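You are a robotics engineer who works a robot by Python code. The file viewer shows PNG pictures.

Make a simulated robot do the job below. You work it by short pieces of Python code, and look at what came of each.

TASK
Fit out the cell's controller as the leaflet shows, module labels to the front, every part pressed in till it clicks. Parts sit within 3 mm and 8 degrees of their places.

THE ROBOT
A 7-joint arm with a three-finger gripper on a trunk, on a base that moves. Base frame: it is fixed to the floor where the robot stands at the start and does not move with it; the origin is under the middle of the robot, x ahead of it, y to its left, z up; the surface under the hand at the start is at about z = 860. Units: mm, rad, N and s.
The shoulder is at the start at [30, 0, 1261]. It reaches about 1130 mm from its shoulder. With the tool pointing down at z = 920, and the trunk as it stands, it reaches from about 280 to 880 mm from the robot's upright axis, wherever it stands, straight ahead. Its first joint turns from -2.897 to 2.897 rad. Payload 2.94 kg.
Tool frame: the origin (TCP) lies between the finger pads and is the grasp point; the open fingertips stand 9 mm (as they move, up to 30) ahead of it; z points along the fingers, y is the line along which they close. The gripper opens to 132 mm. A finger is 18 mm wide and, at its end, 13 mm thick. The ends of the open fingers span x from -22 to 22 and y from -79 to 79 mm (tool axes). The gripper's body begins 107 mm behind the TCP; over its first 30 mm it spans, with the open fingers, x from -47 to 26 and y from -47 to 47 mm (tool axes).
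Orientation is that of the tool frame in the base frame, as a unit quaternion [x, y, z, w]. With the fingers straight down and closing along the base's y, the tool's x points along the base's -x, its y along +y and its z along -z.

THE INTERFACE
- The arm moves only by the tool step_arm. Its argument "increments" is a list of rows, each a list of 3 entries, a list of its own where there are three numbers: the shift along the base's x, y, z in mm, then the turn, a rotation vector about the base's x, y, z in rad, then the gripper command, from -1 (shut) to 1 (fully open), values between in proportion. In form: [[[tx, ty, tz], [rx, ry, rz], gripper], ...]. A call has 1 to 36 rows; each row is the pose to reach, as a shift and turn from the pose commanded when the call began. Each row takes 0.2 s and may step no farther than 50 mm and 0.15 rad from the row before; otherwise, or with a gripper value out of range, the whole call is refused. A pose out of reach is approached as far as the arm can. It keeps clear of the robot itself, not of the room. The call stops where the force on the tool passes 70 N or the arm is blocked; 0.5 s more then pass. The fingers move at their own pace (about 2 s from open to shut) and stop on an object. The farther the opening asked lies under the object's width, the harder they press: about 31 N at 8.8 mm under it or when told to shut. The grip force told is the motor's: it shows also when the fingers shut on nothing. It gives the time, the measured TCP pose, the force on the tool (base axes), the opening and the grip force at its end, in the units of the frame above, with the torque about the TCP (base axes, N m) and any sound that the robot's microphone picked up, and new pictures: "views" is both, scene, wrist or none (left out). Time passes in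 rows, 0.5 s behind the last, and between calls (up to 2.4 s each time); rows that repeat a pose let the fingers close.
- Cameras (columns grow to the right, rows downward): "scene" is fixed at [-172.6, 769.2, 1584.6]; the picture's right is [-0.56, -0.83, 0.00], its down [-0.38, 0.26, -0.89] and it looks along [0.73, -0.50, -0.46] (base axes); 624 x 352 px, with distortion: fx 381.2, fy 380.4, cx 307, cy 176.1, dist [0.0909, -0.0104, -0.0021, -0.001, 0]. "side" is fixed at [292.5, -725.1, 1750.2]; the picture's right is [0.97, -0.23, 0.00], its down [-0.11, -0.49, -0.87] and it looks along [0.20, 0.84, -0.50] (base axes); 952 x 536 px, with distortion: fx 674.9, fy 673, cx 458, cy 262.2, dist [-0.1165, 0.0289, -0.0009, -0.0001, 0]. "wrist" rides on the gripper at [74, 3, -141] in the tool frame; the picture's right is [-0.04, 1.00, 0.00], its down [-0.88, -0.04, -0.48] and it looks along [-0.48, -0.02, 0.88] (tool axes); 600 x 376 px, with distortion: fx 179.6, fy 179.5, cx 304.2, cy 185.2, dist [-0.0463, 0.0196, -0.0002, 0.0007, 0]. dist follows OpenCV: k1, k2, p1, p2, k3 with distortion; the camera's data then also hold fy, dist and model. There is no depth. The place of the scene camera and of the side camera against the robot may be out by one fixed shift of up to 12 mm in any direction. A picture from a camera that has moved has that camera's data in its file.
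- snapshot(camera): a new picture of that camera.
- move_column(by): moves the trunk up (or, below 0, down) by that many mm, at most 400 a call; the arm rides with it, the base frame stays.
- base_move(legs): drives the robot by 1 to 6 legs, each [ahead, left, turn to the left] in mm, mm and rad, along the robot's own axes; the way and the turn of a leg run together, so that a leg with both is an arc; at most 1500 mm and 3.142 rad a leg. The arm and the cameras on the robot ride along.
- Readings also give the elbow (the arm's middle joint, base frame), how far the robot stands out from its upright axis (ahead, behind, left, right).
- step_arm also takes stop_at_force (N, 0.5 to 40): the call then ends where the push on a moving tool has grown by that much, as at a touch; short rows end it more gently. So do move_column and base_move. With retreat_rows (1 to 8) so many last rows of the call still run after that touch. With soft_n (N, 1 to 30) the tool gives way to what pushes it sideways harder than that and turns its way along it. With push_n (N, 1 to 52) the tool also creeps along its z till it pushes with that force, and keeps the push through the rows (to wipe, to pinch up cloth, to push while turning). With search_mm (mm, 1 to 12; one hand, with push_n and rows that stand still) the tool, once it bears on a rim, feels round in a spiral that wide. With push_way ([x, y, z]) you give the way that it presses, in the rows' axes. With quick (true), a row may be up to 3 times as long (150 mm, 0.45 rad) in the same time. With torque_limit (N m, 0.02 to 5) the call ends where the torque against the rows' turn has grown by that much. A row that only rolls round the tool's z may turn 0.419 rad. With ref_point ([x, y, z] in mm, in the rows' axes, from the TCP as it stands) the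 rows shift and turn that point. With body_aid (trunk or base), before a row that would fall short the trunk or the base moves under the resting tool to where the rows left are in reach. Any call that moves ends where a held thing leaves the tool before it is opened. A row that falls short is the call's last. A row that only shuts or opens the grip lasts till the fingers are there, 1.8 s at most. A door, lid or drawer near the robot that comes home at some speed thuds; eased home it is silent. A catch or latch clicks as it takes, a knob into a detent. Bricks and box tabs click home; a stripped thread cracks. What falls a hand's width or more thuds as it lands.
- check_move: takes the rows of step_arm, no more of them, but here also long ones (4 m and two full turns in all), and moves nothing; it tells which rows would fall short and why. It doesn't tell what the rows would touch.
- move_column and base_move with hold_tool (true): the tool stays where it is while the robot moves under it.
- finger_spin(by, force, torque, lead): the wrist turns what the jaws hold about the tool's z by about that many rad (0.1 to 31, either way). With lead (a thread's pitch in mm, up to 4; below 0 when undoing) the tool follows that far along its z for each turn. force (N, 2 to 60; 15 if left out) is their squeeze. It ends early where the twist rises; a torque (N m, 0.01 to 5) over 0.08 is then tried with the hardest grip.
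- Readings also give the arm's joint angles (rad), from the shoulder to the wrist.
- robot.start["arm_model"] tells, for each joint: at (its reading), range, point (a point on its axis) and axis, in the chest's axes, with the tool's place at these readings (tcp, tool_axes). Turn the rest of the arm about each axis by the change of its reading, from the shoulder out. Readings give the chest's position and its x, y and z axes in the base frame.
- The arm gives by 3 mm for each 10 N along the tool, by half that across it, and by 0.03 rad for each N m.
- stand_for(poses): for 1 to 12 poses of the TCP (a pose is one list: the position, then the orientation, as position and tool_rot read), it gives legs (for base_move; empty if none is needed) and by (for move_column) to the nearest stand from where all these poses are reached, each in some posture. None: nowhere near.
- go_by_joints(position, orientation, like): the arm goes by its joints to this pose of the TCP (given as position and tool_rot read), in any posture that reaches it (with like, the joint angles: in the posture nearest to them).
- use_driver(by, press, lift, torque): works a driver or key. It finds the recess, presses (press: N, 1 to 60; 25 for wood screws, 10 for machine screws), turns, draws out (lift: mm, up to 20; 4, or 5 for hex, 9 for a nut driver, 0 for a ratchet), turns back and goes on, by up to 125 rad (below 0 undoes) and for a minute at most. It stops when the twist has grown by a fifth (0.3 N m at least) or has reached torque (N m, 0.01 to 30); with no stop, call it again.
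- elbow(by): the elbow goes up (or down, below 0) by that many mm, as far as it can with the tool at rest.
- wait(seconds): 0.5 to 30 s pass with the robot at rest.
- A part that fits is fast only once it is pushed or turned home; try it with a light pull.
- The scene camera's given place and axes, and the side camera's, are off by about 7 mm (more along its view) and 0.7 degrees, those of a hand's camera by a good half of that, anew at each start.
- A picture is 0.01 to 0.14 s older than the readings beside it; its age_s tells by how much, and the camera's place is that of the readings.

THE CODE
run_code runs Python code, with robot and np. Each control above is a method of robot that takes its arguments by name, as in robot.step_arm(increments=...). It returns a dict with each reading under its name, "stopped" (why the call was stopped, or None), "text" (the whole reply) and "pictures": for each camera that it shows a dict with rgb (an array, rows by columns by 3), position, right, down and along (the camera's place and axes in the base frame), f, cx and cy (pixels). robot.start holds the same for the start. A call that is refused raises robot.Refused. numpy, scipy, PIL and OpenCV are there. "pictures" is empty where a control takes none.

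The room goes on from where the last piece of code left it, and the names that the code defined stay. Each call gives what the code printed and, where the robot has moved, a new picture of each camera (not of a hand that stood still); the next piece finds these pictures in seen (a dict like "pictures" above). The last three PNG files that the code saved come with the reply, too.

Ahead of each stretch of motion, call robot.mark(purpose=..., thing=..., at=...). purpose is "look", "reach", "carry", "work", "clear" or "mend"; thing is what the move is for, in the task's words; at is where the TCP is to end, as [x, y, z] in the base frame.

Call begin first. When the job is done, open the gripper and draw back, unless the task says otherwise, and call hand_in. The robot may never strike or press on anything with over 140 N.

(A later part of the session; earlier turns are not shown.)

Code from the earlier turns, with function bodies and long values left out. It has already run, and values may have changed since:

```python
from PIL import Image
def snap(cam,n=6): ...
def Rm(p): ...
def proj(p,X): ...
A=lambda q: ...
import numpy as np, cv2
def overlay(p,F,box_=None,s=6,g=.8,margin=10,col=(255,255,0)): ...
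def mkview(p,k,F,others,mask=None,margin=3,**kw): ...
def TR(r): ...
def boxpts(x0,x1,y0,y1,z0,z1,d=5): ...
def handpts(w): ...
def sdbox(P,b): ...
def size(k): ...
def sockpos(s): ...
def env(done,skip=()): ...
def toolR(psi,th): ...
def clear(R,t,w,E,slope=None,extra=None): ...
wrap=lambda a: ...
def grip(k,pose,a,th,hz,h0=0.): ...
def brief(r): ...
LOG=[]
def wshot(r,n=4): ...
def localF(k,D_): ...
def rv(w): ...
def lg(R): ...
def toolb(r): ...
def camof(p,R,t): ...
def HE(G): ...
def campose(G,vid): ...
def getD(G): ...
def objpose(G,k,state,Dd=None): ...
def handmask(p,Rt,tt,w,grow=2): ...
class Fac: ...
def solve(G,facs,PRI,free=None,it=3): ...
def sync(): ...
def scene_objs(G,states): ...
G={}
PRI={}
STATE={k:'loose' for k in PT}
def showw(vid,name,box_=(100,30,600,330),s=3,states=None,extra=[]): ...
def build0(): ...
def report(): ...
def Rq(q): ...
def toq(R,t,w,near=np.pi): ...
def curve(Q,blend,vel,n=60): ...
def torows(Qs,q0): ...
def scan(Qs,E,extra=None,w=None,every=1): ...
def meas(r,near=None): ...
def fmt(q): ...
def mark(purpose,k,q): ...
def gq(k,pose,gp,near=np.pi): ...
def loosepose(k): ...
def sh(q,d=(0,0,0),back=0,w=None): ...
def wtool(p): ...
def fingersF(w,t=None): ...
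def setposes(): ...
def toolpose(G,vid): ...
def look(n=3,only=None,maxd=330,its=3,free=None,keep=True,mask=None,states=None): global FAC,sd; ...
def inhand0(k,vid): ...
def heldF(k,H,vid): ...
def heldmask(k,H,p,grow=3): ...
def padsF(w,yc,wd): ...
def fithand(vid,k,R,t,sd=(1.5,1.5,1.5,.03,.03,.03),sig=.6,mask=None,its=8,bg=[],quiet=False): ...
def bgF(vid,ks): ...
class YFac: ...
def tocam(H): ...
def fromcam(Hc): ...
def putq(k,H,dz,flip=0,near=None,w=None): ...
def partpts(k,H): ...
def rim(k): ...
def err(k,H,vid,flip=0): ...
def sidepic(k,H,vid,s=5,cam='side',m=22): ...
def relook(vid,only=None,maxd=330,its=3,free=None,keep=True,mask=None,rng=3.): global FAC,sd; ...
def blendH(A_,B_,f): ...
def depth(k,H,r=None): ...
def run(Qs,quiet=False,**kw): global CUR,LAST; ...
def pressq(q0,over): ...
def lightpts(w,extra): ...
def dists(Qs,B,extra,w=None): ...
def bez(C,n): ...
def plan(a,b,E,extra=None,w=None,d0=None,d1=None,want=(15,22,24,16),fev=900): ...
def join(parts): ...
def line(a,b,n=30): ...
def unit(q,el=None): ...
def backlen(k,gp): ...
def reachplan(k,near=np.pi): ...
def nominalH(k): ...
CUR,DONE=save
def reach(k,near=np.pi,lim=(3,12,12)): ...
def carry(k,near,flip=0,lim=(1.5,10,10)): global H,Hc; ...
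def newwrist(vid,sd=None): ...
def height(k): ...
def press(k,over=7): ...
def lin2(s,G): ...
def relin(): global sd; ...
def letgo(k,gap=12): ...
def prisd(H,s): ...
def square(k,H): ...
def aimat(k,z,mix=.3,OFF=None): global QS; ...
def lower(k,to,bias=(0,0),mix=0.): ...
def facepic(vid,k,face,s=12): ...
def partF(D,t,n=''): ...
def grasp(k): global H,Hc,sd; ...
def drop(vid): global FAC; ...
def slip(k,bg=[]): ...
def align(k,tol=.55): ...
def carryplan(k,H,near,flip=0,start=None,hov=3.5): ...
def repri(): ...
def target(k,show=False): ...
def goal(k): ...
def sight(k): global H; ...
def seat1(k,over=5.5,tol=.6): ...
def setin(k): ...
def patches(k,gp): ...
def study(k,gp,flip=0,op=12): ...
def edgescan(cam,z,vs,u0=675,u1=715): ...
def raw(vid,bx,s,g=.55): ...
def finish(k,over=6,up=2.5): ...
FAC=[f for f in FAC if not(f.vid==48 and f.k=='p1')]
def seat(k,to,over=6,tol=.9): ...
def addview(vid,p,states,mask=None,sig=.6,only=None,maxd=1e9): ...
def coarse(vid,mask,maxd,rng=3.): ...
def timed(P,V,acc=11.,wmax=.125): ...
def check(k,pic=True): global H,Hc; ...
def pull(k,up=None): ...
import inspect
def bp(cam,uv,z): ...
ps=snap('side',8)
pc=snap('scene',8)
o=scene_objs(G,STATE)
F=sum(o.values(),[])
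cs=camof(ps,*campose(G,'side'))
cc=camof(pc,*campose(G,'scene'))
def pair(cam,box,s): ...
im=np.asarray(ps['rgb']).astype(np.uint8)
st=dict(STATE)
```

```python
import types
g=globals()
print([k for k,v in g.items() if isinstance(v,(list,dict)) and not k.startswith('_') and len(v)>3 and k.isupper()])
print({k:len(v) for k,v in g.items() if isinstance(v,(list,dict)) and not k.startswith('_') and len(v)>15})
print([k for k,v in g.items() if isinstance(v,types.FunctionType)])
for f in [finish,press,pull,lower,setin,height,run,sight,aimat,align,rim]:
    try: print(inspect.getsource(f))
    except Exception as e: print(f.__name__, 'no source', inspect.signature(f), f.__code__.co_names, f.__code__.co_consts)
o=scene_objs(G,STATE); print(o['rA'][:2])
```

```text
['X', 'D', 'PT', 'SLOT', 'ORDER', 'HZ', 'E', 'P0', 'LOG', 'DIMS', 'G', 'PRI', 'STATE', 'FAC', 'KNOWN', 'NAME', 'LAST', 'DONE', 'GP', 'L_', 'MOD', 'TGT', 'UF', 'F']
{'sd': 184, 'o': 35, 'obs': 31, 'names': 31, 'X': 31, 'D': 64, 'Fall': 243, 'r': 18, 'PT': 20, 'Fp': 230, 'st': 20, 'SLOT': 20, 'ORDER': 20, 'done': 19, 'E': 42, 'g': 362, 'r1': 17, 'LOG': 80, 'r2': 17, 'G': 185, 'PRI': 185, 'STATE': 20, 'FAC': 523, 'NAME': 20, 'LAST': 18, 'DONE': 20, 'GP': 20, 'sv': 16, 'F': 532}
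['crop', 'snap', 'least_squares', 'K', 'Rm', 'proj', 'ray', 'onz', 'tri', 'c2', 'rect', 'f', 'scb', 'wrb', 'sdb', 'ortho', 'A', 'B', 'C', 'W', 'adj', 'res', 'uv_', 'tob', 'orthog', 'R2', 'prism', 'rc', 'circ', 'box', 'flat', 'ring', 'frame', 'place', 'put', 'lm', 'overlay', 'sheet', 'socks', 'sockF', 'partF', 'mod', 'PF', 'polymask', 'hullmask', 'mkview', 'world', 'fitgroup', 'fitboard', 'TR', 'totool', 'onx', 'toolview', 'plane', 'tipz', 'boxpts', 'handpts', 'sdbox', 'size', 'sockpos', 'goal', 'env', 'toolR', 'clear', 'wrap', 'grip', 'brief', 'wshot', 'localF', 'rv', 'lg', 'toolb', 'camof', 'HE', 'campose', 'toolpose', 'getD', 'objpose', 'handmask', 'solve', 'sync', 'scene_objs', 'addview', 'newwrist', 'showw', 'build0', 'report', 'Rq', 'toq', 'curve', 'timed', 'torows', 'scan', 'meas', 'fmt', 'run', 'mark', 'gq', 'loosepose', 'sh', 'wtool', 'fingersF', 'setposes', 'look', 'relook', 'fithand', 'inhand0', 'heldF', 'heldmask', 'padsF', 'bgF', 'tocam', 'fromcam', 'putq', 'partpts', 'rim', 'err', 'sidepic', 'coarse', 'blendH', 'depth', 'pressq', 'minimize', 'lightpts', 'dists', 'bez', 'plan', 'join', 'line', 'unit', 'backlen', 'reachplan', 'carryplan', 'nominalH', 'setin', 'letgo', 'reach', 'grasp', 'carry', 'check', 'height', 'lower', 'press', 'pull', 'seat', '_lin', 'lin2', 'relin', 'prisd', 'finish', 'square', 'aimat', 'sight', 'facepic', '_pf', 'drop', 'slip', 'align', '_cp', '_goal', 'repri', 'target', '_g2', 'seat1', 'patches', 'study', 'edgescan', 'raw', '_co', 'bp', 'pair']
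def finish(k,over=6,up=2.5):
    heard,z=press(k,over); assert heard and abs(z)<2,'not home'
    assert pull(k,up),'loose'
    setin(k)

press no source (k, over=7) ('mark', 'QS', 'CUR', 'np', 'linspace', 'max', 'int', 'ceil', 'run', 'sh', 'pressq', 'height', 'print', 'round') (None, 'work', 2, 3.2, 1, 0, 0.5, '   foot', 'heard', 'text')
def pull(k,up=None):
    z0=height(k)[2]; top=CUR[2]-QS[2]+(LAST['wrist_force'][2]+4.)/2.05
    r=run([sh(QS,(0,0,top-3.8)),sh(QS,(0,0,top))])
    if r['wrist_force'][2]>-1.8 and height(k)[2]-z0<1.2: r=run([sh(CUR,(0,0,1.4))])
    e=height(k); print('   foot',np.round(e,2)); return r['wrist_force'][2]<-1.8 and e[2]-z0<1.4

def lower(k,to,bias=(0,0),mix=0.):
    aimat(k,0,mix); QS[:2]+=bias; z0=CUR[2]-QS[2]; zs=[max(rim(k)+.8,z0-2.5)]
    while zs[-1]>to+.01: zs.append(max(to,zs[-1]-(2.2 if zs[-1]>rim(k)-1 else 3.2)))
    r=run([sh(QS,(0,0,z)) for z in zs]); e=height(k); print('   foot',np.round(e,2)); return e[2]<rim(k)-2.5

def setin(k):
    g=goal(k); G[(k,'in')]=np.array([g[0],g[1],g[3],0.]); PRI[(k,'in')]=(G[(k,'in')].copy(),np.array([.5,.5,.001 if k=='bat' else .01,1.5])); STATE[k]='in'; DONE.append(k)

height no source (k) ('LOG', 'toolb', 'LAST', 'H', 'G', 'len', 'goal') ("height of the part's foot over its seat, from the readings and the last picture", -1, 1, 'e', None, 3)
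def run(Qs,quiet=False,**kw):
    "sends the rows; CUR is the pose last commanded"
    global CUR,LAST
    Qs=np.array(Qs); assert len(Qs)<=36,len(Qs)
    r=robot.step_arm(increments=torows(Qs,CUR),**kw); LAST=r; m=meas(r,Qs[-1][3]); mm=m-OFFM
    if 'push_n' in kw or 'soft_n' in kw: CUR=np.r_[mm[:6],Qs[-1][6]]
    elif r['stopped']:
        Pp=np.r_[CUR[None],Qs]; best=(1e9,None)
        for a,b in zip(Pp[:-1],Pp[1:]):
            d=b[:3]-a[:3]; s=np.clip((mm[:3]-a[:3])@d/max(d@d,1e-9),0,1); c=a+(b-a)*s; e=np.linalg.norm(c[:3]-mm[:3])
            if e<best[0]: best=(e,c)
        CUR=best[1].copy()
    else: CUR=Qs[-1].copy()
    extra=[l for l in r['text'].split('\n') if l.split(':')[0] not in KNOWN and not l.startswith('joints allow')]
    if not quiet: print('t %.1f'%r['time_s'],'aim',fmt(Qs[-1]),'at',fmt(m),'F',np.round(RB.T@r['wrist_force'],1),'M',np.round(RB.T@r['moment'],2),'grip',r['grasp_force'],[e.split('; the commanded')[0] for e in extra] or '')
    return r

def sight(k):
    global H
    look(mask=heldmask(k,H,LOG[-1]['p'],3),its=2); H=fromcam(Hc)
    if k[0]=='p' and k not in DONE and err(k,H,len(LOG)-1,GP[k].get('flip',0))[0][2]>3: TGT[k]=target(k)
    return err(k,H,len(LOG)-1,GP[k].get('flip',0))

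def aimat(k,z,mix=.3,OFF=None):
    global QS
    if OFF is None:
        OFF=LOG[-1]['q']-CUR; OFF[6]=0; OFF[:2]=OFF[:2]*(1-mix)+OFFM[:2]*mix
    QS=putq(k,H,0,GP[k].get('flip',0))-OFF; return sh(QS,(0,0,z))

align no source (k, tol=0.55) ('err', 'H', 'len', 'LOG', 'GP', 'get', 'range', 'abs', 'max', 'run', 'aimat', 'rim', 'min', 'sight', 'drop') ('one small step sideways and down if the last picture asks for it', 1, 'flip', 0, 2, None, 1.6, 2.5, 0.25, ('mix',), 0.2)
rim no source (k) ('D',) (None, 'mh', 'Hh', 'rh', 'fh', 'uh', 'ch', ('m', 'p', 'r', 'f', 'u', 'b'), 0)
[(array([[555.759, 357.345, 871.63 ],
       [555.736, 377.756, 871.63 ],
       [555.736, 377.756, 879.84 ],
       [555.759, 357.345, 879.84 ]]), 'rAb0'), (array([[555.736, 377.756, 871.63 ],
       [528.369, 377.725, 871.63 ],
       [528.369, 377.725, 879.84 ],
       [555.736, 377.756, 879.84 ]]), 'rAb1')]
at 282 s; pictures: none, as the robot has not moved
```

```python
from scipy.ndimage import map_coordinates, gaussian_filter
o=scene_objs(G,STATE)
print({k:np.round(G[(k,'in')][3],2) for k in DONE})
def topface(k):
    Fs=o[k]; big=[(f[0][:,2].mean(),np.ptp(f[0][:,0])*np.ptp(f[0][:,1]),f[0]) for f in Fs if np.ptp(f[0][:,2])<.01]
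    zt=max(b[0] for b in big); c=[b for b in big if b[0]>zt-1.5]; return max(c,key=lambda b:b[1])[2]
def escore(vid,k,dzs,du=0,dv=0):
    cam=camof(LOG[vid]['p'],*campose(G,vid)); im=np.asarray(cam['rgb'],float); im=gaussian_filter(im,(.4,.4,0))
    hm=handmask(cam,*toolpose(G,vid),LOG[vid]['r']['gripper_width']); T=topface(k); out=[]
    for dz in dzs:
        s=0;n=0
        for a,b in zip(T,np.roll(T,-1,0)):
            P=a+(b-a)*np.linspace(.12,.88,12 if len(T)<6 else 2)[:,None]+[du,dv,dz]; uv=proj(cam,P); t=proj(cam,b[None]+[0,0,dz])[0]-proj(cam,a[None]+[0,0,dz])[0]; nn=np.array([-t[1],t[0]])/np.linalg.norm(t)
            ok=(uv[:,0]>2)&(uv[:,0]<597)&(uv[:,1]>2)&(uv[:,1]<373); uv=uv[ok]
            if not len(uv): continue
            ok=~hm[np.round(uv[:,1]).astype(int),np.round(uv[:,0]).astype(int)].astype(bool); uv=uv[ok]
            if not len(uv): continue
            sm=lambda w:np.stack([map_coordinates(im[...,c],[w[:,1],w[:,0]],order=3,mode='nearest') for c in range(3)],1)
            s+=np.linalg.norm(sm(uv+.6*nn)-sm(uv-.6*nn),axis=1).sum(); n+=len(uv)
        out.append(s/max(n,1) if n>20 else np.nan)
    return np.array(out)
dzs=np.arange(-2,5.01,.25)
for k,vs in [('rA',[68,69,74,75,78,79]),('rB',[74,75,78,79]),('rC',[74,75,78,79]),('rD',[74,75,78,79]),('p5',[68,69,70,71]),('p4',[68,69,78,79]),('p3',[68,69,74,78,79]),('p2',[68,74,78,79]),('p1',[68,74,78,79]),('bat',[68,69,70,71]),('usb',[68,69,70,71]),('fr',[68,69]),('fy',[78,79])]:
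    res_=[]
    for v in vs:
        s=escore(v,k,dzs); res_.append((v,float(dzs[np.nanargmax(s)])) if np.isfinite(s).any() else (v,None))
    print(k,res_)
```

```text
{'mg': np.float64(0.0), 'mk': np.float64(0.07), 'mb': np.float64(0.29), 'mo': np.float64(0.09), 'my': np.float64(-0.29), 'p1': np.float64(0.7), 'p2': np.float64(0.83), 'p3': np.float64(0.8), 'p4': np.float64(0.16), 'p5': np.float64(-0.98), 'bat': np.float64(0.3), 'usb': np.float64(0.78), 'rD': np.float64(0.54), 'rB': np.float64(0.77), 'rC': np.float64(0.87), 'rA': np.float64(-1.38), 'fr': np.float64(0.4), 'fb': np.float64(0.0), 'fy': np.float64(0.65), 'fp': np.float64(0.0)}
rA [(68, 2.5), (69, 1.5), (74, 3.0), (75, 2.5), (78, 3.0), (79, 3.0)]
rB [(74, -0.5), (75, -0.75), (78, 0.0), (79, -0.25)]
rC [(74, 0.0), (75, -0.5), (78, 0.0), (79, 0.25)]
rD [(74, -0.25), (75, -0.75), (78, 0.0), (79, 0.0)]
p5 [(68, 2.5), (69, 1.5), (70, None), (71, None)]
p4 [(68, 0.75), (69, -0.25), (78, None), (79, None)]
p3 [(68, 0.0), (69, -1.0), (74, None), (78, 0.0), (79, -0.5)]
p2 [(68, -2.0), (74, -0.5), (78, 0.0), (79, 0.0)]
p1 [(68, None), (74, -0.25), (78, 0.25), (79, 0.25)]
bat [(68, 0.0), (69, -0.75), (70, 0.0), (71, 1.75)]
usb [(68, 0.0), (69, -0.5), (70, 0.0), (71, 2.0)]
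fr [(68, 0.25), (69, -0.5)]
fy [(78, 0.25), (79, 0.25)]
at 282 s; pictures: none, as the robot has not moved
```

```python
for k in DONE: G[(k,'in')][3]=0.
o=scene_objs(G,STATE); dzs=np.arange(-2,4.01,.1)
for k,vs in [('rA',[68,74,75,78,79]),('rB',[74,75,78,79]),('rC',[74,75,78,79]),('rD',[74,75,78,79]),('p5',[68,69]),('p4',[68,69]),('p3',[68,69,78,79]),('p2',[74,78,79]),('p1',[74,78,79]),('bat',[68,69,70]),('usb',[68,69,70]),('fr',[68,69]),('fy',[78,79])]:
    res_=[]
    for v in vs:
        s=escore(v,k,dzs); res_.append((v,round(float(dzs[np.nanargmax(s)]),1)) if np.isfinite(s).any() else (v,None))
    print(k,res_)
st=dict(STATE); st.update(fb='loose',fy='loose',fp='loose')
showw(68,'a.png',(400,180,600,320),7,states=st)
showw(78,'b.png',(335,135,570,260),6)
```

```text
rA [(68, 1.1), (74, 1.6), (75, 1.0), (78, 1.5), (79, 1.7)]
rB [(74, 0.4), (75, 0.0), (78, 0.7), (79, 0.5)]
rC [(74, 0.8), (75, 0.4), (78, 0.9), (79, 1.1)]
rD [(74, 0.3), (75, -0.1), (78, 0.5), (79, 0.7)]
p5 [(68, 1.5), (69, 0.6)]
p4 [(68, 0.9), (69, -0.1)]
p3 [(68, 0.8), (69, -0.3), (78, 0.7), (79, 0.3)]
p2 [(74, 0.4), (78, 0.8), (79, 0.7)]
p1 [(74, 0.4), (78, 0.9), (79, 0.9)]
bat [(68, 0.3), (69, -0.4), (70, 0.3)]
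usb [(68, 0.9), (69, 0.3), (70, 0.7)]
fr [(68, 0.6), (69, -0.2)]
fy [(78, 0.9), (79, 1.0)]
at 282 s; pictures: a.png, b.png
```

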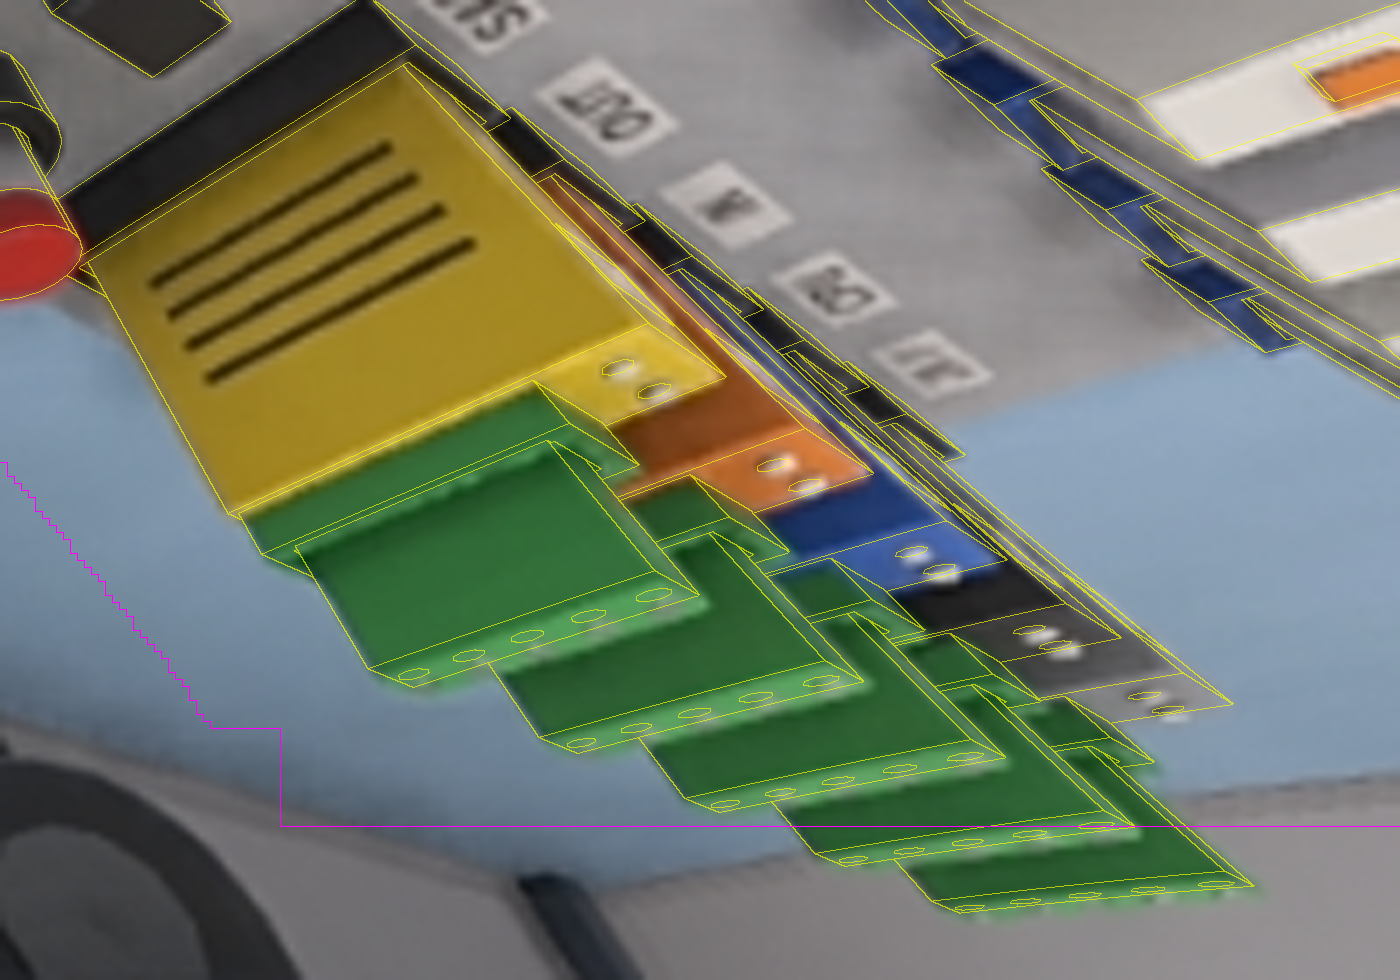

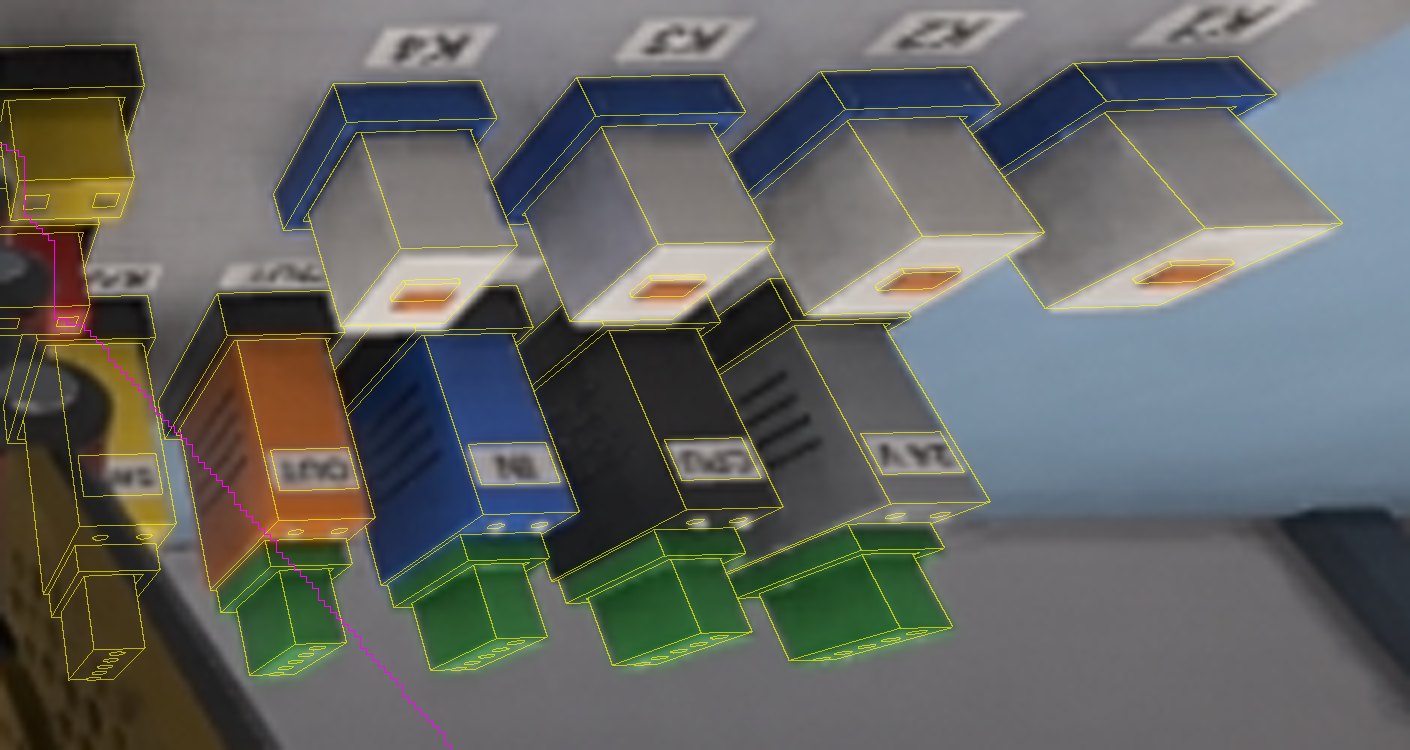

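```python
for v in range(36,80):
    q=LOG[v].get('q'); print(v, 't',LOG[v]['r'].get('time_s'), fmt(q) if q is not None else None, [k for k in LOG[v] if k not in('p','r','q')], sum(s=='in' for s in LOG[v].get('states',{}).values()) if 'states' in LOG[v] else '')
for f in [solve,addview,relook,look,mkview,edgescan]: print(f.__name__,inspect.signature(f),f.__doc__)
print(list(FAC.items())[-1][0] if isinstance(FAC,dict) else type(FAC[-1]))
```

```text
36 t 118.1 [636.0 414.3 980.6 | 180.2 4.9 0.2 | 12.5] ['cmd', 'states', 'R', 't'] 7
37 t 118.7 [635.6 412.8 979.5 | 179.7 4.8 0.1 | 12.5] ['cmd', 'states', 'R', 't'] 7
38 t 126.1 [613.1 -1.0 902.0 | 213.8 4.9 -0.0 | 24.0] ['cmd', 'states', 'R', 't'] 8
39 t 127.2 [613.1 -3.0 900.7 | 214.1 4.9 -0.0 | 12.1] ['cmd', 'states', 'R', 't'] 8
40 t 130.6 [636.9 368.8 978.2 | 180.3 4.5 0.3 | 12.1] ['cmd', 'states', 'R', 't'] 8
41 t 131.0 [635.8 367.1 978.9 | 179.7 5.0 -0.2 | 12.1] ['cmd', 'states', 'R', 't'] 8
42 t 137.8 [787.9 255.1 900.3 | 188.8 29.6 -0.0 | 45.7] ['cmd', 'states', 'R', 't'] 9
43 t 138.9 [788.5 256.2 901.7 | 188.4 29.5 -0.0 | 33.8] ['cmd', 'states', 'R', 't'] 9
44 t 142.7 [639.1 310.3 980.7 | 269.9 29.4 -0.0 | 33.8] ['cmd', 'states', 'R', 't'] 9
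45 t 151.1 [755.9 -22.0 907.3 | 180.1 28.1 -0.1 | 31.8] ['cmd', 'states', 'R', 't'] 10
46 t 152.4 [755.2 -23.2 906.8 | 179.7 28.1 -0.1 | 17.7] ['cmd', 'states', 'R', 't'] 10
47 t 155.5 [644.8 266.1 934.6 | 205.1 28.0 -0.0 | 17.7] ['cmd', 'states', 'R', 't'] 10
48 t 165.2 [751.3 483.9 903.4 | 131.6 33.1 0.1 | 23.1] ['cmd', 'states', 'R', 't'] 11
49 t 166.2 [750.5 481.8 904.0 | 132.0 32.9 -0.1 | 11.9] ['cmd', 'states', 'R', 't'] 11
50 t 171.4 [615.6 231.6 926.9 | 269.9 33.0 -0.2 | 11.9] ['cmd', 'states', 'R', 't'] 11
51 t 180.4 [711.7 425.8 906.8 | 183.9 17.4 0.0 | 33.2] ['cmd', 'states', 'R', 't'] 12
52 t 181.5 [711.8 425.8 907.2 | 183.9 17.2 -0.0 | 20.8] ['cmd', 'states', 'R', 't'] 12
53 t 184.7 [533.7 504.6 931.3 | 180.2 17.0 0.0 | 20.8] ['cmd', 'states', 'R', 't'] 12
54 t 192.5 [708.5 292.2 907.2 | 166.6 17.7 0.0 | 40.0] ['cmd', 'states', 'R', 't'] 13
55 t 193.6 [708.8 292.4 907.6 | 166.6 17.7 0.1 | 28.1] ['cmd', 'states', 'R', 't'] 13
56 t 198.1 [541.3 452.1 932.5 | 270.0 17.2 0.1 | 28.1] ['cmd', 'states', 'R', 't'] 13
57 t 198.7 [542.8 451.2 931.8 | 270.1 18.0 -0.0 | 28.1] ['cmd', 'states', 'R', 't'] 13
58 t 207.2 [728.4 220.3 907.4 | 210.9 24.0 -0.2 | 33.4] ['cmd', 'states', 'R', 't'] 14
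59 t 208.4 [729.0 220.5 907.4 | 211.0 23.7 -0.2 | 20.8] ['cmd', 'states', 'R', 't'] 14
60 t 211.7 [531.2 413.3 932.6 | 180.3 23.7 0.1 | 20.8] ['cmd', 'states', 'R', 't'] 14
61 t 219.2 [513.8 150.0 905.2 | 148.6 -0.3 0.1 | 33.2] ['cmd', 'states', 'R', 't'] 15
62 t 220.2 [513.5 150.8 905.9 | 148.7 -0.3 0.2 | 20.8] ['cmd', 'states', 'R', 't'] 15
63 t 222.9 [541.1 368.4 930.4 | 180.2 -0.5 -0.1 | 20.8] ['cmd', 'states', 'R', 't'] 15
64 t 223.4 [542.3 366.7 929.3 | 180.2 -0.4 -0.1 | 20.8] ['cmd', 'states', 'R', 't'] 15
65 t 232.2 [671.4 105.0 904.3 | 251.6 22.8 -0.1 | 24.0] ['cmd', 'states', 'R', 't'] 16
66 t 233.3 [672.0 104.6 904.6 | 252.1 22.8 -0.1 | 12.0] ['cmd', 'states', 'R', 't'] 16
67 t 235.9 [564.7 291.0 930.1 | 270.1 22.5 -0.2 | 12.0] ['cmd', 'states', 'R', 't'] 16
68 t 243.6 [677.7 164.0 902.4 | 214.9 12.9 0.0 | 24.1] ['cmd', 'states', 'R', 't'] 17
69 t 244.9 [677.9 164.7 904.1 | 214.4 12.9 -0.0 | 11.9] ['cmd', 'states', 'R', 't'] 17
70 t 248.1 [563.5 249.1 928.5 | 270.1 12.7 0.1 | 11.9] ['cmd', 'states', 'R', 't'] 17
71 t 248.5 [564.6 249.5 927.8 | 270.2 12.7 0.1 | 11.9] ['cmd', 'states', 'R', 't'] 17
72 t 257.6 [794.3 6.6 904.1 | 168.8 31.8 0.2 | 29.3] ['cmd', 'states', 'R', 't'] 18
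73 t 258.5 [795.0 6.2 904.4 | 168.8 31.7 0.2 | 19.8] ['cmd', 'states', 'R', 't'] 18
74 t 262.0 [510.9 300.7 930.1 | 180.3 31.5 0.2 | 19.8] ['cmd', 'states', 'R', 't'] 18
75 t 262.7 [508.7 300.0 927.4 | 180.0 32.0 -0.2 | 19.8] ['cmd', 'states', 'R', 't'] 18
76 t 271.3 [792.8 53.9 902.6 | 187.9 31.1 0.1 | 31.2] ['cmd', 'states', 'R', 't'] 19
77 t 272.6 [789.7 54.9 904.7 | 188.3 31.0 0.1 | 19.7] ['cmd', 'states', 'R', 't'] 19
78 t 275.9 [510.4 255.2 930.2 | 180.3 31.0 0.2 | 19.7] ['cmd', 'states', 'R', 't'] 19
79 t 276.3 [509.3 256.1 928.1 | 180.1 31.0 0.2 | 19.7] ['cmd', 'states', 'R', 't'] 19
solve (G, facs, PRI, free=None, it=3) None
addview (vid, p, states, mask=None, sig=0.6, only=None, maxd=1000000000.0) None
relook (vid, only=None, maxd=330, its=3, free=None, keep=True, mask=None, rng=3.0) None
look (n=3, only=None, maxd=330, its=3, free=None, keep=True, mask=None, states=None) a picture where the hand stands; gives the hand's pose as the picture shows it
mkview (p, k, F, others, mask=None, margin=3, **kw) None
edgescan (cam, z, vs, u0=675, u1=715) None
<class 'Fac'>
at 282 s; pictures: none, as the robot has not moved
```

```python
import time
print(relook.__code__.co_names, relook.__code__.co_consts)
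for k in DONE:
    g_=goal(k); G[(k,'in')][3]=.6 if k[0]!='m' else 0
    print(k,np.round(G[(k,'in')][:2]-g_[:2],2),round(np.degrees(wrap(G[(k,'in')][2]-g_[3])),2),'prior',np.round(PRI[(k,'in')][0][:2]-g_[:2],2),PRI[(k,'in')][1])
G[('rA','in')][3]=1.3; G[('p5','in')][3]=1.2
print(len(FAC), {a:type(b) for a,b in vars(FAC[-1]).items()})
```

```text
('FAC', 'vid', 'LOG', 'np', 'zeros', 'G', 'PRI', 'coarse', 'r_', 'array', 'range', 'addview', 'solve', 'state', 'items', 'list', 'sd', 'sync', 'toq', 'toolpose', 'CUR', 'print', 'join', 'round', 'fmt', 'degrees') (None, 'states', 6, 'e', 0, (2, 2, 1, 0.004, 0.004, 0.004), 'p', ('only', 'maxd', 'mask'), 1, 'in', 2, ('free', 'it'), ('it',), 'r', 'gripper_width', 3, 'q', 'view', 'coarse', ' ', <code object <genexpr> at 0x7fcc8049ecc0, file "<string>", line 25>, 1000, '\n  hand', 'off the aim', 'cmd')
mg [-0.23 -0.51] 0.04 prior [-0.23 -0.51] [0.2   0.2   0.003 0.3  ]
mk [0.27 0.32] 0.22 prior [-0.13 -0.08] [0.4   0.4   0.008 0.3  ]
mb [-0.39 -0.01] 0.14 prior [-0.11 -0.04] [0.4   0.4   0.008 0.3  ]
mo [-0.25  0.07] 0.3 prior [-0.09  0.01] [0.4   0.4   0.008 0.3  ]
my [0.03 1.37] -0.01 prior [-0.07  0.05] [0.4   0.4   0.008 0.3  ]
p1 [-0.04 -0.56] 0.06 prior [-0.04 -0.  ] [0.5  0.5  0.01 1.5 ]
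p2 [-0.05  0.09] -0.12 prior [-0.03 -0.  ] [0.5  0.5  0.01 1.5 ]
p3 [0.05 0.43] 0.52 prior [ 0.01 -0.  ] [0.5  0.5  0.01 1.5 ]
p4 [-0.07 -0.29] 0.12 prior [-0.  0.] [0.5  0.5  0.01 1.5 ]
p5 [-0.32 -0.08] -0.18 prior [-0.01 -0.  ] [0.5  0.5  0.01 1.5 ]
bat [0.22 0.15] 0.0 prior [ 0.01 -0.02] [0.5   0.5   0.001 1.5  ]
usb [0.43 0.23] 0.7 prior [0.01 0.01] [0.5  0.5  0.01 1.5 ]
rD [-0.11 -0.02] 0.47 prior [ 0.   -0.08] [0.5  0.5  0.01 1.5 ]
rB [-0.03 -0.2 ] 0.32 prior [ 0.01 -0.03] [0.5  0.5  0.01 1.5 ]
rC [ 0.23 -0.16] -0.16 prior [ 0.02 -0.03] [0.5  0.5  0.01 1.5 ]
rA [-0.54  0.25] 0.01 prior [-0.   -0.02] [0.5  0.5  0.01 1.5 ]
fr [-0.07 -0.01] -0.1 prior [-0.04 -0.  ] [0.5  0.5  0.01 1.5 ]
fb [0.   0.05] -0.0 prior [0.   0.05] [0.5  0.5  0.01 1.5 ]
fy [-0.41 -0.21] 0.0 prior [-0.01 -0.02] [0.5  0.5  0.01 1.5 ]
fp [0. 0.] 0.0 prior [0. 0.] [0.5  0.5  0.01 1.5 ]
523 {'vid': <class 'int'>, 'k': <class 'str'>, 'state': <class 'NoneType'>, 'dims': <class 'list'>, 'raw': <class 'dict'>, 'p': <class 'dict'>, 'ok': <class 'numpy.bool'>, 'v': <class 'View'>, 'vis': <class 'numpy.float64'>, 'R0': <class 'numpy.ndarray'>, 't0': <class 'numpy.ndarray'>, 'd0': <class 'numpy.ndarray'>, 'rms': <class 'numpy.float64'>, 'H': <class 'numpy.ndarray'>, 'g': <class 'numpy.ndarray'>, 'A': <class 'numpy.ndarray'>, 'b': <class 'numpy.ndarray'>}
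at 282 s; pictures: none, as the robot has not moved
```

```python
import copy, io, contextlib
Gbak={k:np.copy(v) for k,v in G.items()}; FACbak=list(FAC)
msk=np.zeros((376,600),bool); msk[143:200,283:325]=True
t0=time.time()
for v in [63,64,67,68,69,70,71,74,75,78,79]:
    st=LOG[v]['states']; fr_=[(k,'in') for k,s in st.items() if s=='in']
    buf=io.StringIO()
    with contextlib.redirect_stdout(buf): relook(v,free=fr_,mask=msk,its=2)
    print(buf.getvalue().split('\n')[0], round(time.time()-t0))
    if time.time()-t0>100: print('stop at',v); break
for k in DONE:
    g_=goal(k); print(k,np.round(G[(k,'in')][:2]-g_[:2],2),round(np.degrees(wrap(G[(k,'in')][2]-g_[3])),2),round(G[(k,'in')][3],2))
```

```text
Traceback (most recent call last):
  File "code114", line 8, in <module>
    with contextlib.redirect_stdout(buf): relook(v,free=fr_,mask=msk,its=2)
                                          ~~~~~~^^^^^^^^^^^^^^^^^^^^^^^^^^^
numpy.linalg.LinAlgError: Singular matrix
at 282 s; pictures: none, as the robot has not moved
```

```python
t0=time.time()
for v in [78,79,74,75,68,69,70,71,67]:
    buf=io.StringIO()
    with contextlib.redirect_stdout(buf): relook(v,mask=msk,its=2)
    print(buf.getvalue().split('\n')[0], round(time.time()-t0))
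    if time.time()-t0>100: print('stop at',v); break
for k in DONE:
    g_=goal(k); print(k,np.round(G[(k,'in')][:2]-g_[:2],2),round(np.degrees(wrap(G[(k,'in')][2]-g_[3])),2),round(G[(k,'in')][3],2))
for k in ['rA','p5','rB','p4']: print(k,[(f.vid,round(float(f.rms),1),round(float(f.vis),2),bool(f.ok)) for f in FAC if f.k==k and f.state=='in'])
```

```text
view 78 coarse [0.  0.8] rA:0.71 rB:0.47 rC:0.53 rD:0.40 fy:0.62 e [-0.47  0.26 -1.19] [ 4.2  0.5 -1.9]  8
view 79 coarse [0.8 0. ] rA:0.91 rB:0.46 rC:0.39 rD:0.42 fy:0.81 e [ 0.9   0.19 -0.27] [ 0.2 -0.8  0.6]  16
view 74 coarse [0. 0.] rA:0.85 rB:0.51 rC:0.39 rD:0.44 F3:0.35 e [ 0.75 -0.08 -0.06] [-1.7  1.5  1.4]  25
view 75 coarse [0.8 0. ] rA:0.87 rB:0.41 rC:0.43 rD:0.39 F3:0.35 e [ 0.29 -0.26  0.35] [-1.2 -0.8 -0.7]  34
view 68 coarse [0.8 0. ] rA:0.89 fy:0.84 fp:0.68 fr:0.54 bat:0.52 usb:0.45 F1:0.44 F2:0.44 F3:0.50 e [ 0.08  0.21 -0.51] [ 2.5 -2.2 -1.5]  45
view 69 coarse [0.  0.8] rA:0.68 fy:0.72 fp:0.60 fr:0.54 bat:0.45 usb:0.39 F1:0.42 F2:0.48 F3:0.53 e [-0.11  0.11  0.33] [ 0.3  1.8 -0.4]  56
view 70 coarse [0. 0.] bat:0.45 usb:0.41 F3:0.37 e [-0.22 -0.13  0.38] [ 0.   0.1 -0.4]  66
view 71 coarse [-0.8 -1.6] bat:0.45 usb:0.41 F3:0.43 e [-0.8  -0.88 -0.32] [-0.4  1.1 -0.5]  74
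view 67 coarse [ 0.  -0.8] bat:0.40 usb:0.53 F1:0.40 F2:0.44 F3:0.48 e [ 0.2  -0.67  0.04] [-0.5  0.4 -0.4]  83
mg [-0.24 -0.57] 0.04 0.0
mk [0.27 0.32] 0.22 0.08
mb [-0.39 -0.01] 0.14 0.3
mo [-0.25  0.06] 0.3 0.09
my [0.03 1.37] -0.01 -0.3
p1 [-0.04 -0.51] 0.06 0.7
p2 [-0.05  0.15] -0.12 0.84
p3 [0.05 0.48] 0.52 0.8
p4 [-0.09 -0.26] 0.13 0.18
p5 [-0.33 -0.05] -0.19 -0.95
bat [0.21 0.14] 0.0 0.35
usb [0.41 0.19] 0.55 0.77
rD [-0.05 -0.24] -0.13 0.33
rB [ 0.18 -0.22] 0.35 0.4
rC [-0.01 -0.54] -0.14 0.85
rA [-0.39 -0.01] -0.15 -0.05
fr [-0.33 -0.03] -0.31 0.73
fb [-0.01 -0.02] -0.0 0.0
fy [-0.48 -0.3 ] 0.48 -0.17
fp [-0.01 -0.07] 0.0 0.0
rA [(78, 10.0, 0.89, True), (79, 13.2, 0.89, True), (74, 13.1, 0.89, True), (75, 12.5, 0.89, True), (68, 9.2, 0.91, True), (69, 7.1, 0.92, True)]
p5 [(47, 7.8, 0.47, True)]
rB [(60, 4.7, 0.74, True), (78, 5.8, 0.86, True), (79, 5.9, 0.86, True), (74, 7.2, 0.89, True), (75, 5.6, 0.89, True)]
p4 [(47, 7.2, 0.88, True)]
at 282 s; pictures: none, as the robot has not moved
```

```python
from scipy.spatial.transform import Rotation as Rot
from scipy.spatial import cKDTree
for k in DONE:
    g_=goal(k); G[(k,'in')][:]=[g_[0],g_[1],g_[3],0.]
for k in DONE:
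    g_=goal(k); G[(k,'in')][:]=[g_[0],g_[1],g_[3],0.]
OB=scene_objs(G,STATE); print(list(OB), [n for _,n in OB['rA']], [n for _,n in OB['p5']], [n for _,n in OB['my']])
print([n for _,n in OB[[k for k in OB if k.startswith('R')][0]]])
from matplotlib.path import Path
```

```text
['mg', 'mk', 'mb', 'mo', 'my', 'p1', 'p2', 'p3', 'p4', 'p5', 'rA', 'rB', 'rC', 'rD', 'fy', 'fp', 'fb', 'fr', 'bat', 'usb', 'M0', 'M1', 'M2', 'M3', 'M4', 'K0', 'K1', 'K2', 'K3', 'F0', 'F1', 'F2', 'F3', 'U', 'C'] ['rAb0', 'rAb1', 'rAb2', 'rAb3', 'rArT', 'rAr0', 'rAr1', 'rAr2', 'rAr3', 'rAoT', 'rAo0', 'rAo1', 'rAo2', 'rAo3'] ['p5pT', 'p5p0', 'p5p1', 'p5p2', 'p5p3', 'p5scr', 'p5scr', 'p5scr', 'p5scr', 'p5scr'] ['mymT', 'mym0', 'mym1', 'mym2', 'mym3', 'myho0', 'myho1', 'myho2', 'myho3', 'myhi0', 'myhi1', 'myhi2', 'myhi3', 'myhT', 'myhT', 'myhT', 'myhT', 'myhF', 'mylab', 'myled', 'myled']
Traceback (most recent call last):
  File "code116", line 8, in <module>
    print([n for _,n in OB[[k for k in OB if k.startswith('R')][0]]])
                           ~~~~~~~~~~~~~~~~~~~~~~~~~~~~~~~~~~~~^^^
IndexError: list index out of range
at 282 s; pictures: none, as the robot has not moved
```

```python
def zbuf(cam,faces,s=3):
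    Hh,Ww=cam['rgb'].shape[:2]; Z=np.full((Hh*s,Ww*s),1e9); C0=np.array(cam['position']); R_=Rm(cam)
    Kk=np.array([[cam['f'],0,cam['cx']],[0,cam['fy'],cam['cy']],[0,0,1]],float)
    for P,n in faces:
        if ((P-C0)@R_[2]).min()<25: continue
        Pd=np.concatenate([a+(b-a)*np.linspace(0,1,5)[:-1,None] for a,b in zip(P,np.roll(P,-1,0))]); c_=(Pd-C0)@R_.T
        if (np.hypot(c_[:,0],c_[:,1])/c_[:,2]).max()>2.3: continue
        uv=(proj(cam,Pd)+.5)*s-.5; m=np.zeros(Z.shape,np.uint8); cv2.fillPoly(m,[np.round(uv*16).astype(np.int32)],1,shift=4); yy,xx=np.nonzero(m)
        if not len(xx): continue
        nn=np.cross(P[1]-P[0],P[2]-P[1]); 
        nm=cv2.undistortPoints(np.c_[(xx+.5)/s-.5,(yy+.5)/s-.5][:,None].astype(float),Kk,np.array(cam['dist'],float))[:,0]; d=np.c_[nm,np.ones(len(nm))]@R_
        t=((P[0]-C0)@nn)/(d@nn); t=np.clip(t,c_[:,2].min(),c_[:,2].max()); Z[yy,xx]=np.minimum(Z[yy,xx],t)
    return Z
def edgeobs(vid,cam,states,mask):
    ob=scene_objs(G,states); ob={k:v for k,v in ob.items() if k not in states or states[k]=='in'}
    Z=zbuf(cam,sum(ob.values(),[])); C0=np.array(cam['position']); R_=Rm(cam); im=gaussian_filter(np.asarray(cam['rgb'],float),(.3,.3,0)); pts=[]
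    for k,Fs in ob.items():
        seen_=set()
        for P,n in Fs:
            if len(P)!=4 or any(x in n for x in('lab','led','scr','Ao','Bo','Co','Do')) : continue
            for a,b in zip(P,np.roll(P,-1,0)):
                key=tuple(sorted([tuple(np.round(a,1)),tuple(np.round(b,1))])); L=np.linalg.norm(b-a)
                if key in seen_ or L<5: continue
                seen_.add(key); X=a+(b-a)*np.linspace(0,1,int(L/.8)+2)[:,None]; c_=(X-C0)@R_.T
                if c_[:,2].min()<25 or (np.hypot(c_[:,0],c_[:,1])/c_[:,2]).max()>2.1: continue
                uv=proj(cam,X); t=proj(cam,X+(b-a)/L*.1)-uv; t/=np.linalg.norm(t,axis=1)[:,None]
                for x,u_,t_,dd in zip(X,uv,t,c_[:,2]):
                    if not(4<u_[0]<im.shape[1]-5 and 4<u_[1]<im.shape[0]-5): continue
                    i,j=int(round((u_[1]+.5)*3-.5)),int(round((u_[0]+.5)*3-.5))
                    if Z[i-1:i+2,j-1:j+2].max()<dd-.6: continue
                    pts.append((k,key,x,u_,np.array([-t_[1],t_[0]])))
    if not pts: return []
    U=np.array([p[3] for p in pts]); tr=cKDTree(U); out=[]; ss=np.arange(-1.8,1.81,.15)
    for p in pts:
        if mask[int(round(p[3][1])),int(round(p[3][0]))]: continue
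        if any(pts[j][1]!=p[1] for j in tr.query_ball_point(p[3],2.2)): continue
        out.append(p)
    if not out: return []
    U=np.array([p[3] for p in out]); N=np.array([p[4] for p in out]); Wp=U[:,None]+N[:,None]*ss[None,:,None]
    sm=lambda w:np.stack([map_coordinates(im[...,c],[w[...,1].ravel(),w[...,0].ravel()],order=3,mode='nearest').reshape(w.shape[:2]) for c in range(3)],-1)
    dI=sm(Wp+.5*N[:,None])-sm(Wp-.5*N[:,None]); g_=np.abs(dI@[.3,.59,.11])+.25*np.linalg.norm(dI,axis=-1); res_=[]
    for p,gg in zip(out,g_):
        i=gg.argmax()
        if i in(0,len(ss)-1) or gg[i]<9: continue
        off=ss[i]+.15*.5*(gg[i-1]-gg[i+1])/(gg[i-1]-2*gg[i]+gg[i+1]); J=np.array([(proj(cam,(p[2]+e*.1)[None])[0]-p[3])@p[4]/.1 for e in np.eye(3)])
        res_.append((vid,p[0],p[2],J,off,min(1,gg[i]/35),C0))
    return res_
OBS=[]; t0=time.time()
for v in [58,59,60,63,64,67,68,69,70,71,74,75,78,79]:
    cam=camof(LOG[v]['p'],*campose(G,v)); hm=handmask(cam,*toolpose(G,v),LOG[v]['r']['gripper_width']).astype(bool)|msk
    ob_=edgeobs(v,cam,LOG[v]['states'],hm); OBS+=ob_; print(v,len(ob_),round(time.time()-t0))
```

```text
58 761 8
59 675 16
60 1288 25
63 1496 35
64 1392 44
67 718 53
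68 1293 62
69 1410 71
70 383 80
71 395 89
74 1340 98
75 1287 108
78 1510 116
79 1468 124
at 282 s; pictures: none, as the robot has not moved
```

```python
def solveobs(OBS,tilt=.01):
    vs=sorted({o_[0] for o_ in OBS}); ks=[k for k in DONE if k!='bat']; iv={v:6*i for i,v in enumerate(vs)}; ik={k:6*len(vs)+6*i for i,k in enumerate(ks)}; n=6*len(vs)+6*len(ks)
    A=[];b=[];w=[]
    for v,k,x,J,off,wt,C0 in OBS:
        if k in('bat','C'): continue
        a=np.zeros(n); a[iv[v]:iv[v]+3]=J; a[iv[v]+3:iv[v]+6]=np.cross(x-C0,J)
        if k in ik:
            g_=goal(k); a[ik[k]:ik[k]+3]=J; a[ik[k]+3:ik[k]+6]=np.cross(x-g_[:3],J)
        A.append(a);b.append(off);w.append(wt)
    A=np.array(A);b=np.array(b);w=np.array(w)/.6
    sd=np.r_[np.tile([1.5,1.5,1.5,.006,.006,.006],len(vs)),np.tile([.6,.6,2,tilt,tilt,.015],len(ks))]; x=np.zeros(n)
    for it in range(8):
        r_=b-A@x; ww=w/np.sqrt(1+(r_/.3)**2) if it else w; Hs=(A*ww[:,None]**2).T@A+np.diag(sd**-2); x=np.linalg.solve(Hs,(A*ww[:,None]**2).T@b)
    Cv=np.sqrt(np.diag(np.linalg.inv(Hs))); print('rms',np.median(abs(b-A@x)))
    for k in ks: i=ik[k]; print(k,np.round(x[i:i+3],2),'+-',np.round(Cv[i:i+3],2),'tilt',np.round(np.degrees(x[i+3:i+6]),2),'n',sum(o_[1]==k for o_ in OBS))
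solveobs(OBS); solveobs(OBS,.001)
```

```text
rms 0.1326850543245622
mg [ 0.41 -0.24  0.09] +- [0.25 0.26 0.17] tilt [ 0.8  -0.26 -0.24] n 975
mk [0.1  0.16 0.1 ] +- [0.44 0.37 0.28] tilt [-0.27  0.28  0.13] n 429
mb [0.15 0.45 0.15] +- [0.35 0.26 0.19] tilt [ 0.8  -0.1   0.23] n 610
mo [0.22 0.63 0.43] +- [0.34 0.26 0.13] tilt [ 1.95 -0.6   0.12] n 455
my [0.12 0.29 0.81] +- [0.12 0.14 0.09] tilt [ 0.51 -0.21  0.17] n 823
p1 [-0.05 -0.2   0.95] +- [0.24 0.22 0.18] tilt [0.03 0.19 1.26] n 300
p2 [0.11 0.58 0.77] +- [0.2  0.2  0.11] tilt [ 0.16 -0.29  0.8 ] n 296
p3 [0.22 0.85 0.72] +- [0.16 0.18 0.09] tilt [ 0.59 -0.14  0.71] n 349
p4 [-0.35 -0.39  0.97] +- [0.14 0.22 0.09] tilt [ 1.02 -0.75  0.11] n 295
p5 [-0.3   1.04  0.83] +- [0.15 0.24 0.13] tilt [-0.4  -0.33  0.5 ] n 288
usb [0.49 0.15 0.87] +- [0.15 0.18 0.09] tilt [-0.38 -0.5   0.27] n 758
rD [0.2  0.09 0.34] +- [0.15 0.18 0.1 ] tilt [ 0.65 -0.71  0.21] n 959
rB [0.13 0.28 0.31] +- [0.18 0.19 0.12] tilt [ 0.78 -0.57 -0.3 ] n 717
rC [0.42 0.52 0.51] +- [0.14 0.15 0.08] tilt [0.96 0.04 0.52] n 602
rA [0.15 0.2  1.15] +- [0.13 0.2  0.08] tilt [ 0.54 -0.21 -1.69] n 490
fr [0.09 0.09 0.76] +- [0.24 0.36 0.2 ] tilt [ 0.46  0.13 -0.3 ] n 103
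fb [0.03 0.04 0.36] +- [0.57 0.34 0.49] tilt [-0.04  0.01  0.03] n 22
fy [ 0.04 -0.07  0.41] +- [0.56 0.33 0.49] tilt [-0.04  0.05  0.08] n 54
fp [0. 0. 0.] +- [0.6 0.6 2. ] tilt [0. 0. 0.] n 0
rms 0.1475083978705703
mg [ 0.17 -0.88 -0.11] +- [0.18 0.18 0.13] tilt [ 0.03  0.01 -0.53] n 975
mk [0.11 0.22 0.28] +- [0.37 0.27 0.18] tilt [-0.   0.   0.2] n 429
mb [ 0.14 -0.09  0.1 ] +- [0.25 0.18 0.11] tilt [0.02 0.   0.05] n 610
mo [-0.33 -0.61  0.32] +- [0.1  0.21 0.08] tilt [ 0.03 -0.01  0.21] n 455
my [-0.01 -0.02  0.64] +- [0.06 0.08 0.08] tilt [ 0.03 -0.02  0.16] n 823
p1 [ 0.04 -0.18  0.9 ] +- [0.19 0.18 0.15] tilt [0.   0.   1.21] n 300
p2 [0.04 0.55 0.67] +- [0.16 0.16 0.09] tilt [ 0.   -0.01  0.81] n 296
p3 [0.22 0.74 0.58] +- [0.13 0.15 0.07] tilt [ 0.01 -0.    0.74] n 349
p4 [-0.55 -0.58  0.77] +- [0.11 0.2  0.08] tilt [ 0.01 -0.02  0.71] n 295
p5 [-0.38  1.15  0.88] +- [0.1  0.21 0.12] tilt [-0.   -0.01  0.72] n 288
usb [0.3  0.29 0.87] +- [0.05 0.09 0.09] tilt [-0.01 -0.01  0.25] n 758
rD [-0.13 -0.25  0.24] +- [0.11 0.14 0.1 ] tilt [ 0.03 -0.04  0.4 ] n 959
rB [-0.06  0.05  0.09] +- [0.14 0.15 0.12] tilt [ 0.02 -0.01 -0.31] n 717
rC [0.45 0.1  0.4 ] +- [0.09 0.09 0.08] tilt [0.03 0.01 0.5 ] n 602
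rA [ 0.09 -0.07  1.07] +- [0.07 0.11 0.08] tilt [ 0.01 -0.01 -1.74] n 490
fr [ 0.16 -0.13  0.76] +- [0.08 0.31 0.2 ] tilt [ 0.01  0.   -0.28] n 103
fb [0.04 0.05 0.39] +- [0.57 0.29 0.46] tilt [-0.    0.    0.02] n 22
fy [ 0.04 -0.04  0.46] +- [0.56 0.27 0.44] tilt [-0.    0.    0.08] n 54
fp [0. 0. 0.] +- [0.6 0.6 2. ] tilt [0. 0. 0.] n 0
at 282 s; pictures: none, as the robot has not moved
```

Request:
hand_in()

```text
Handed in.
```

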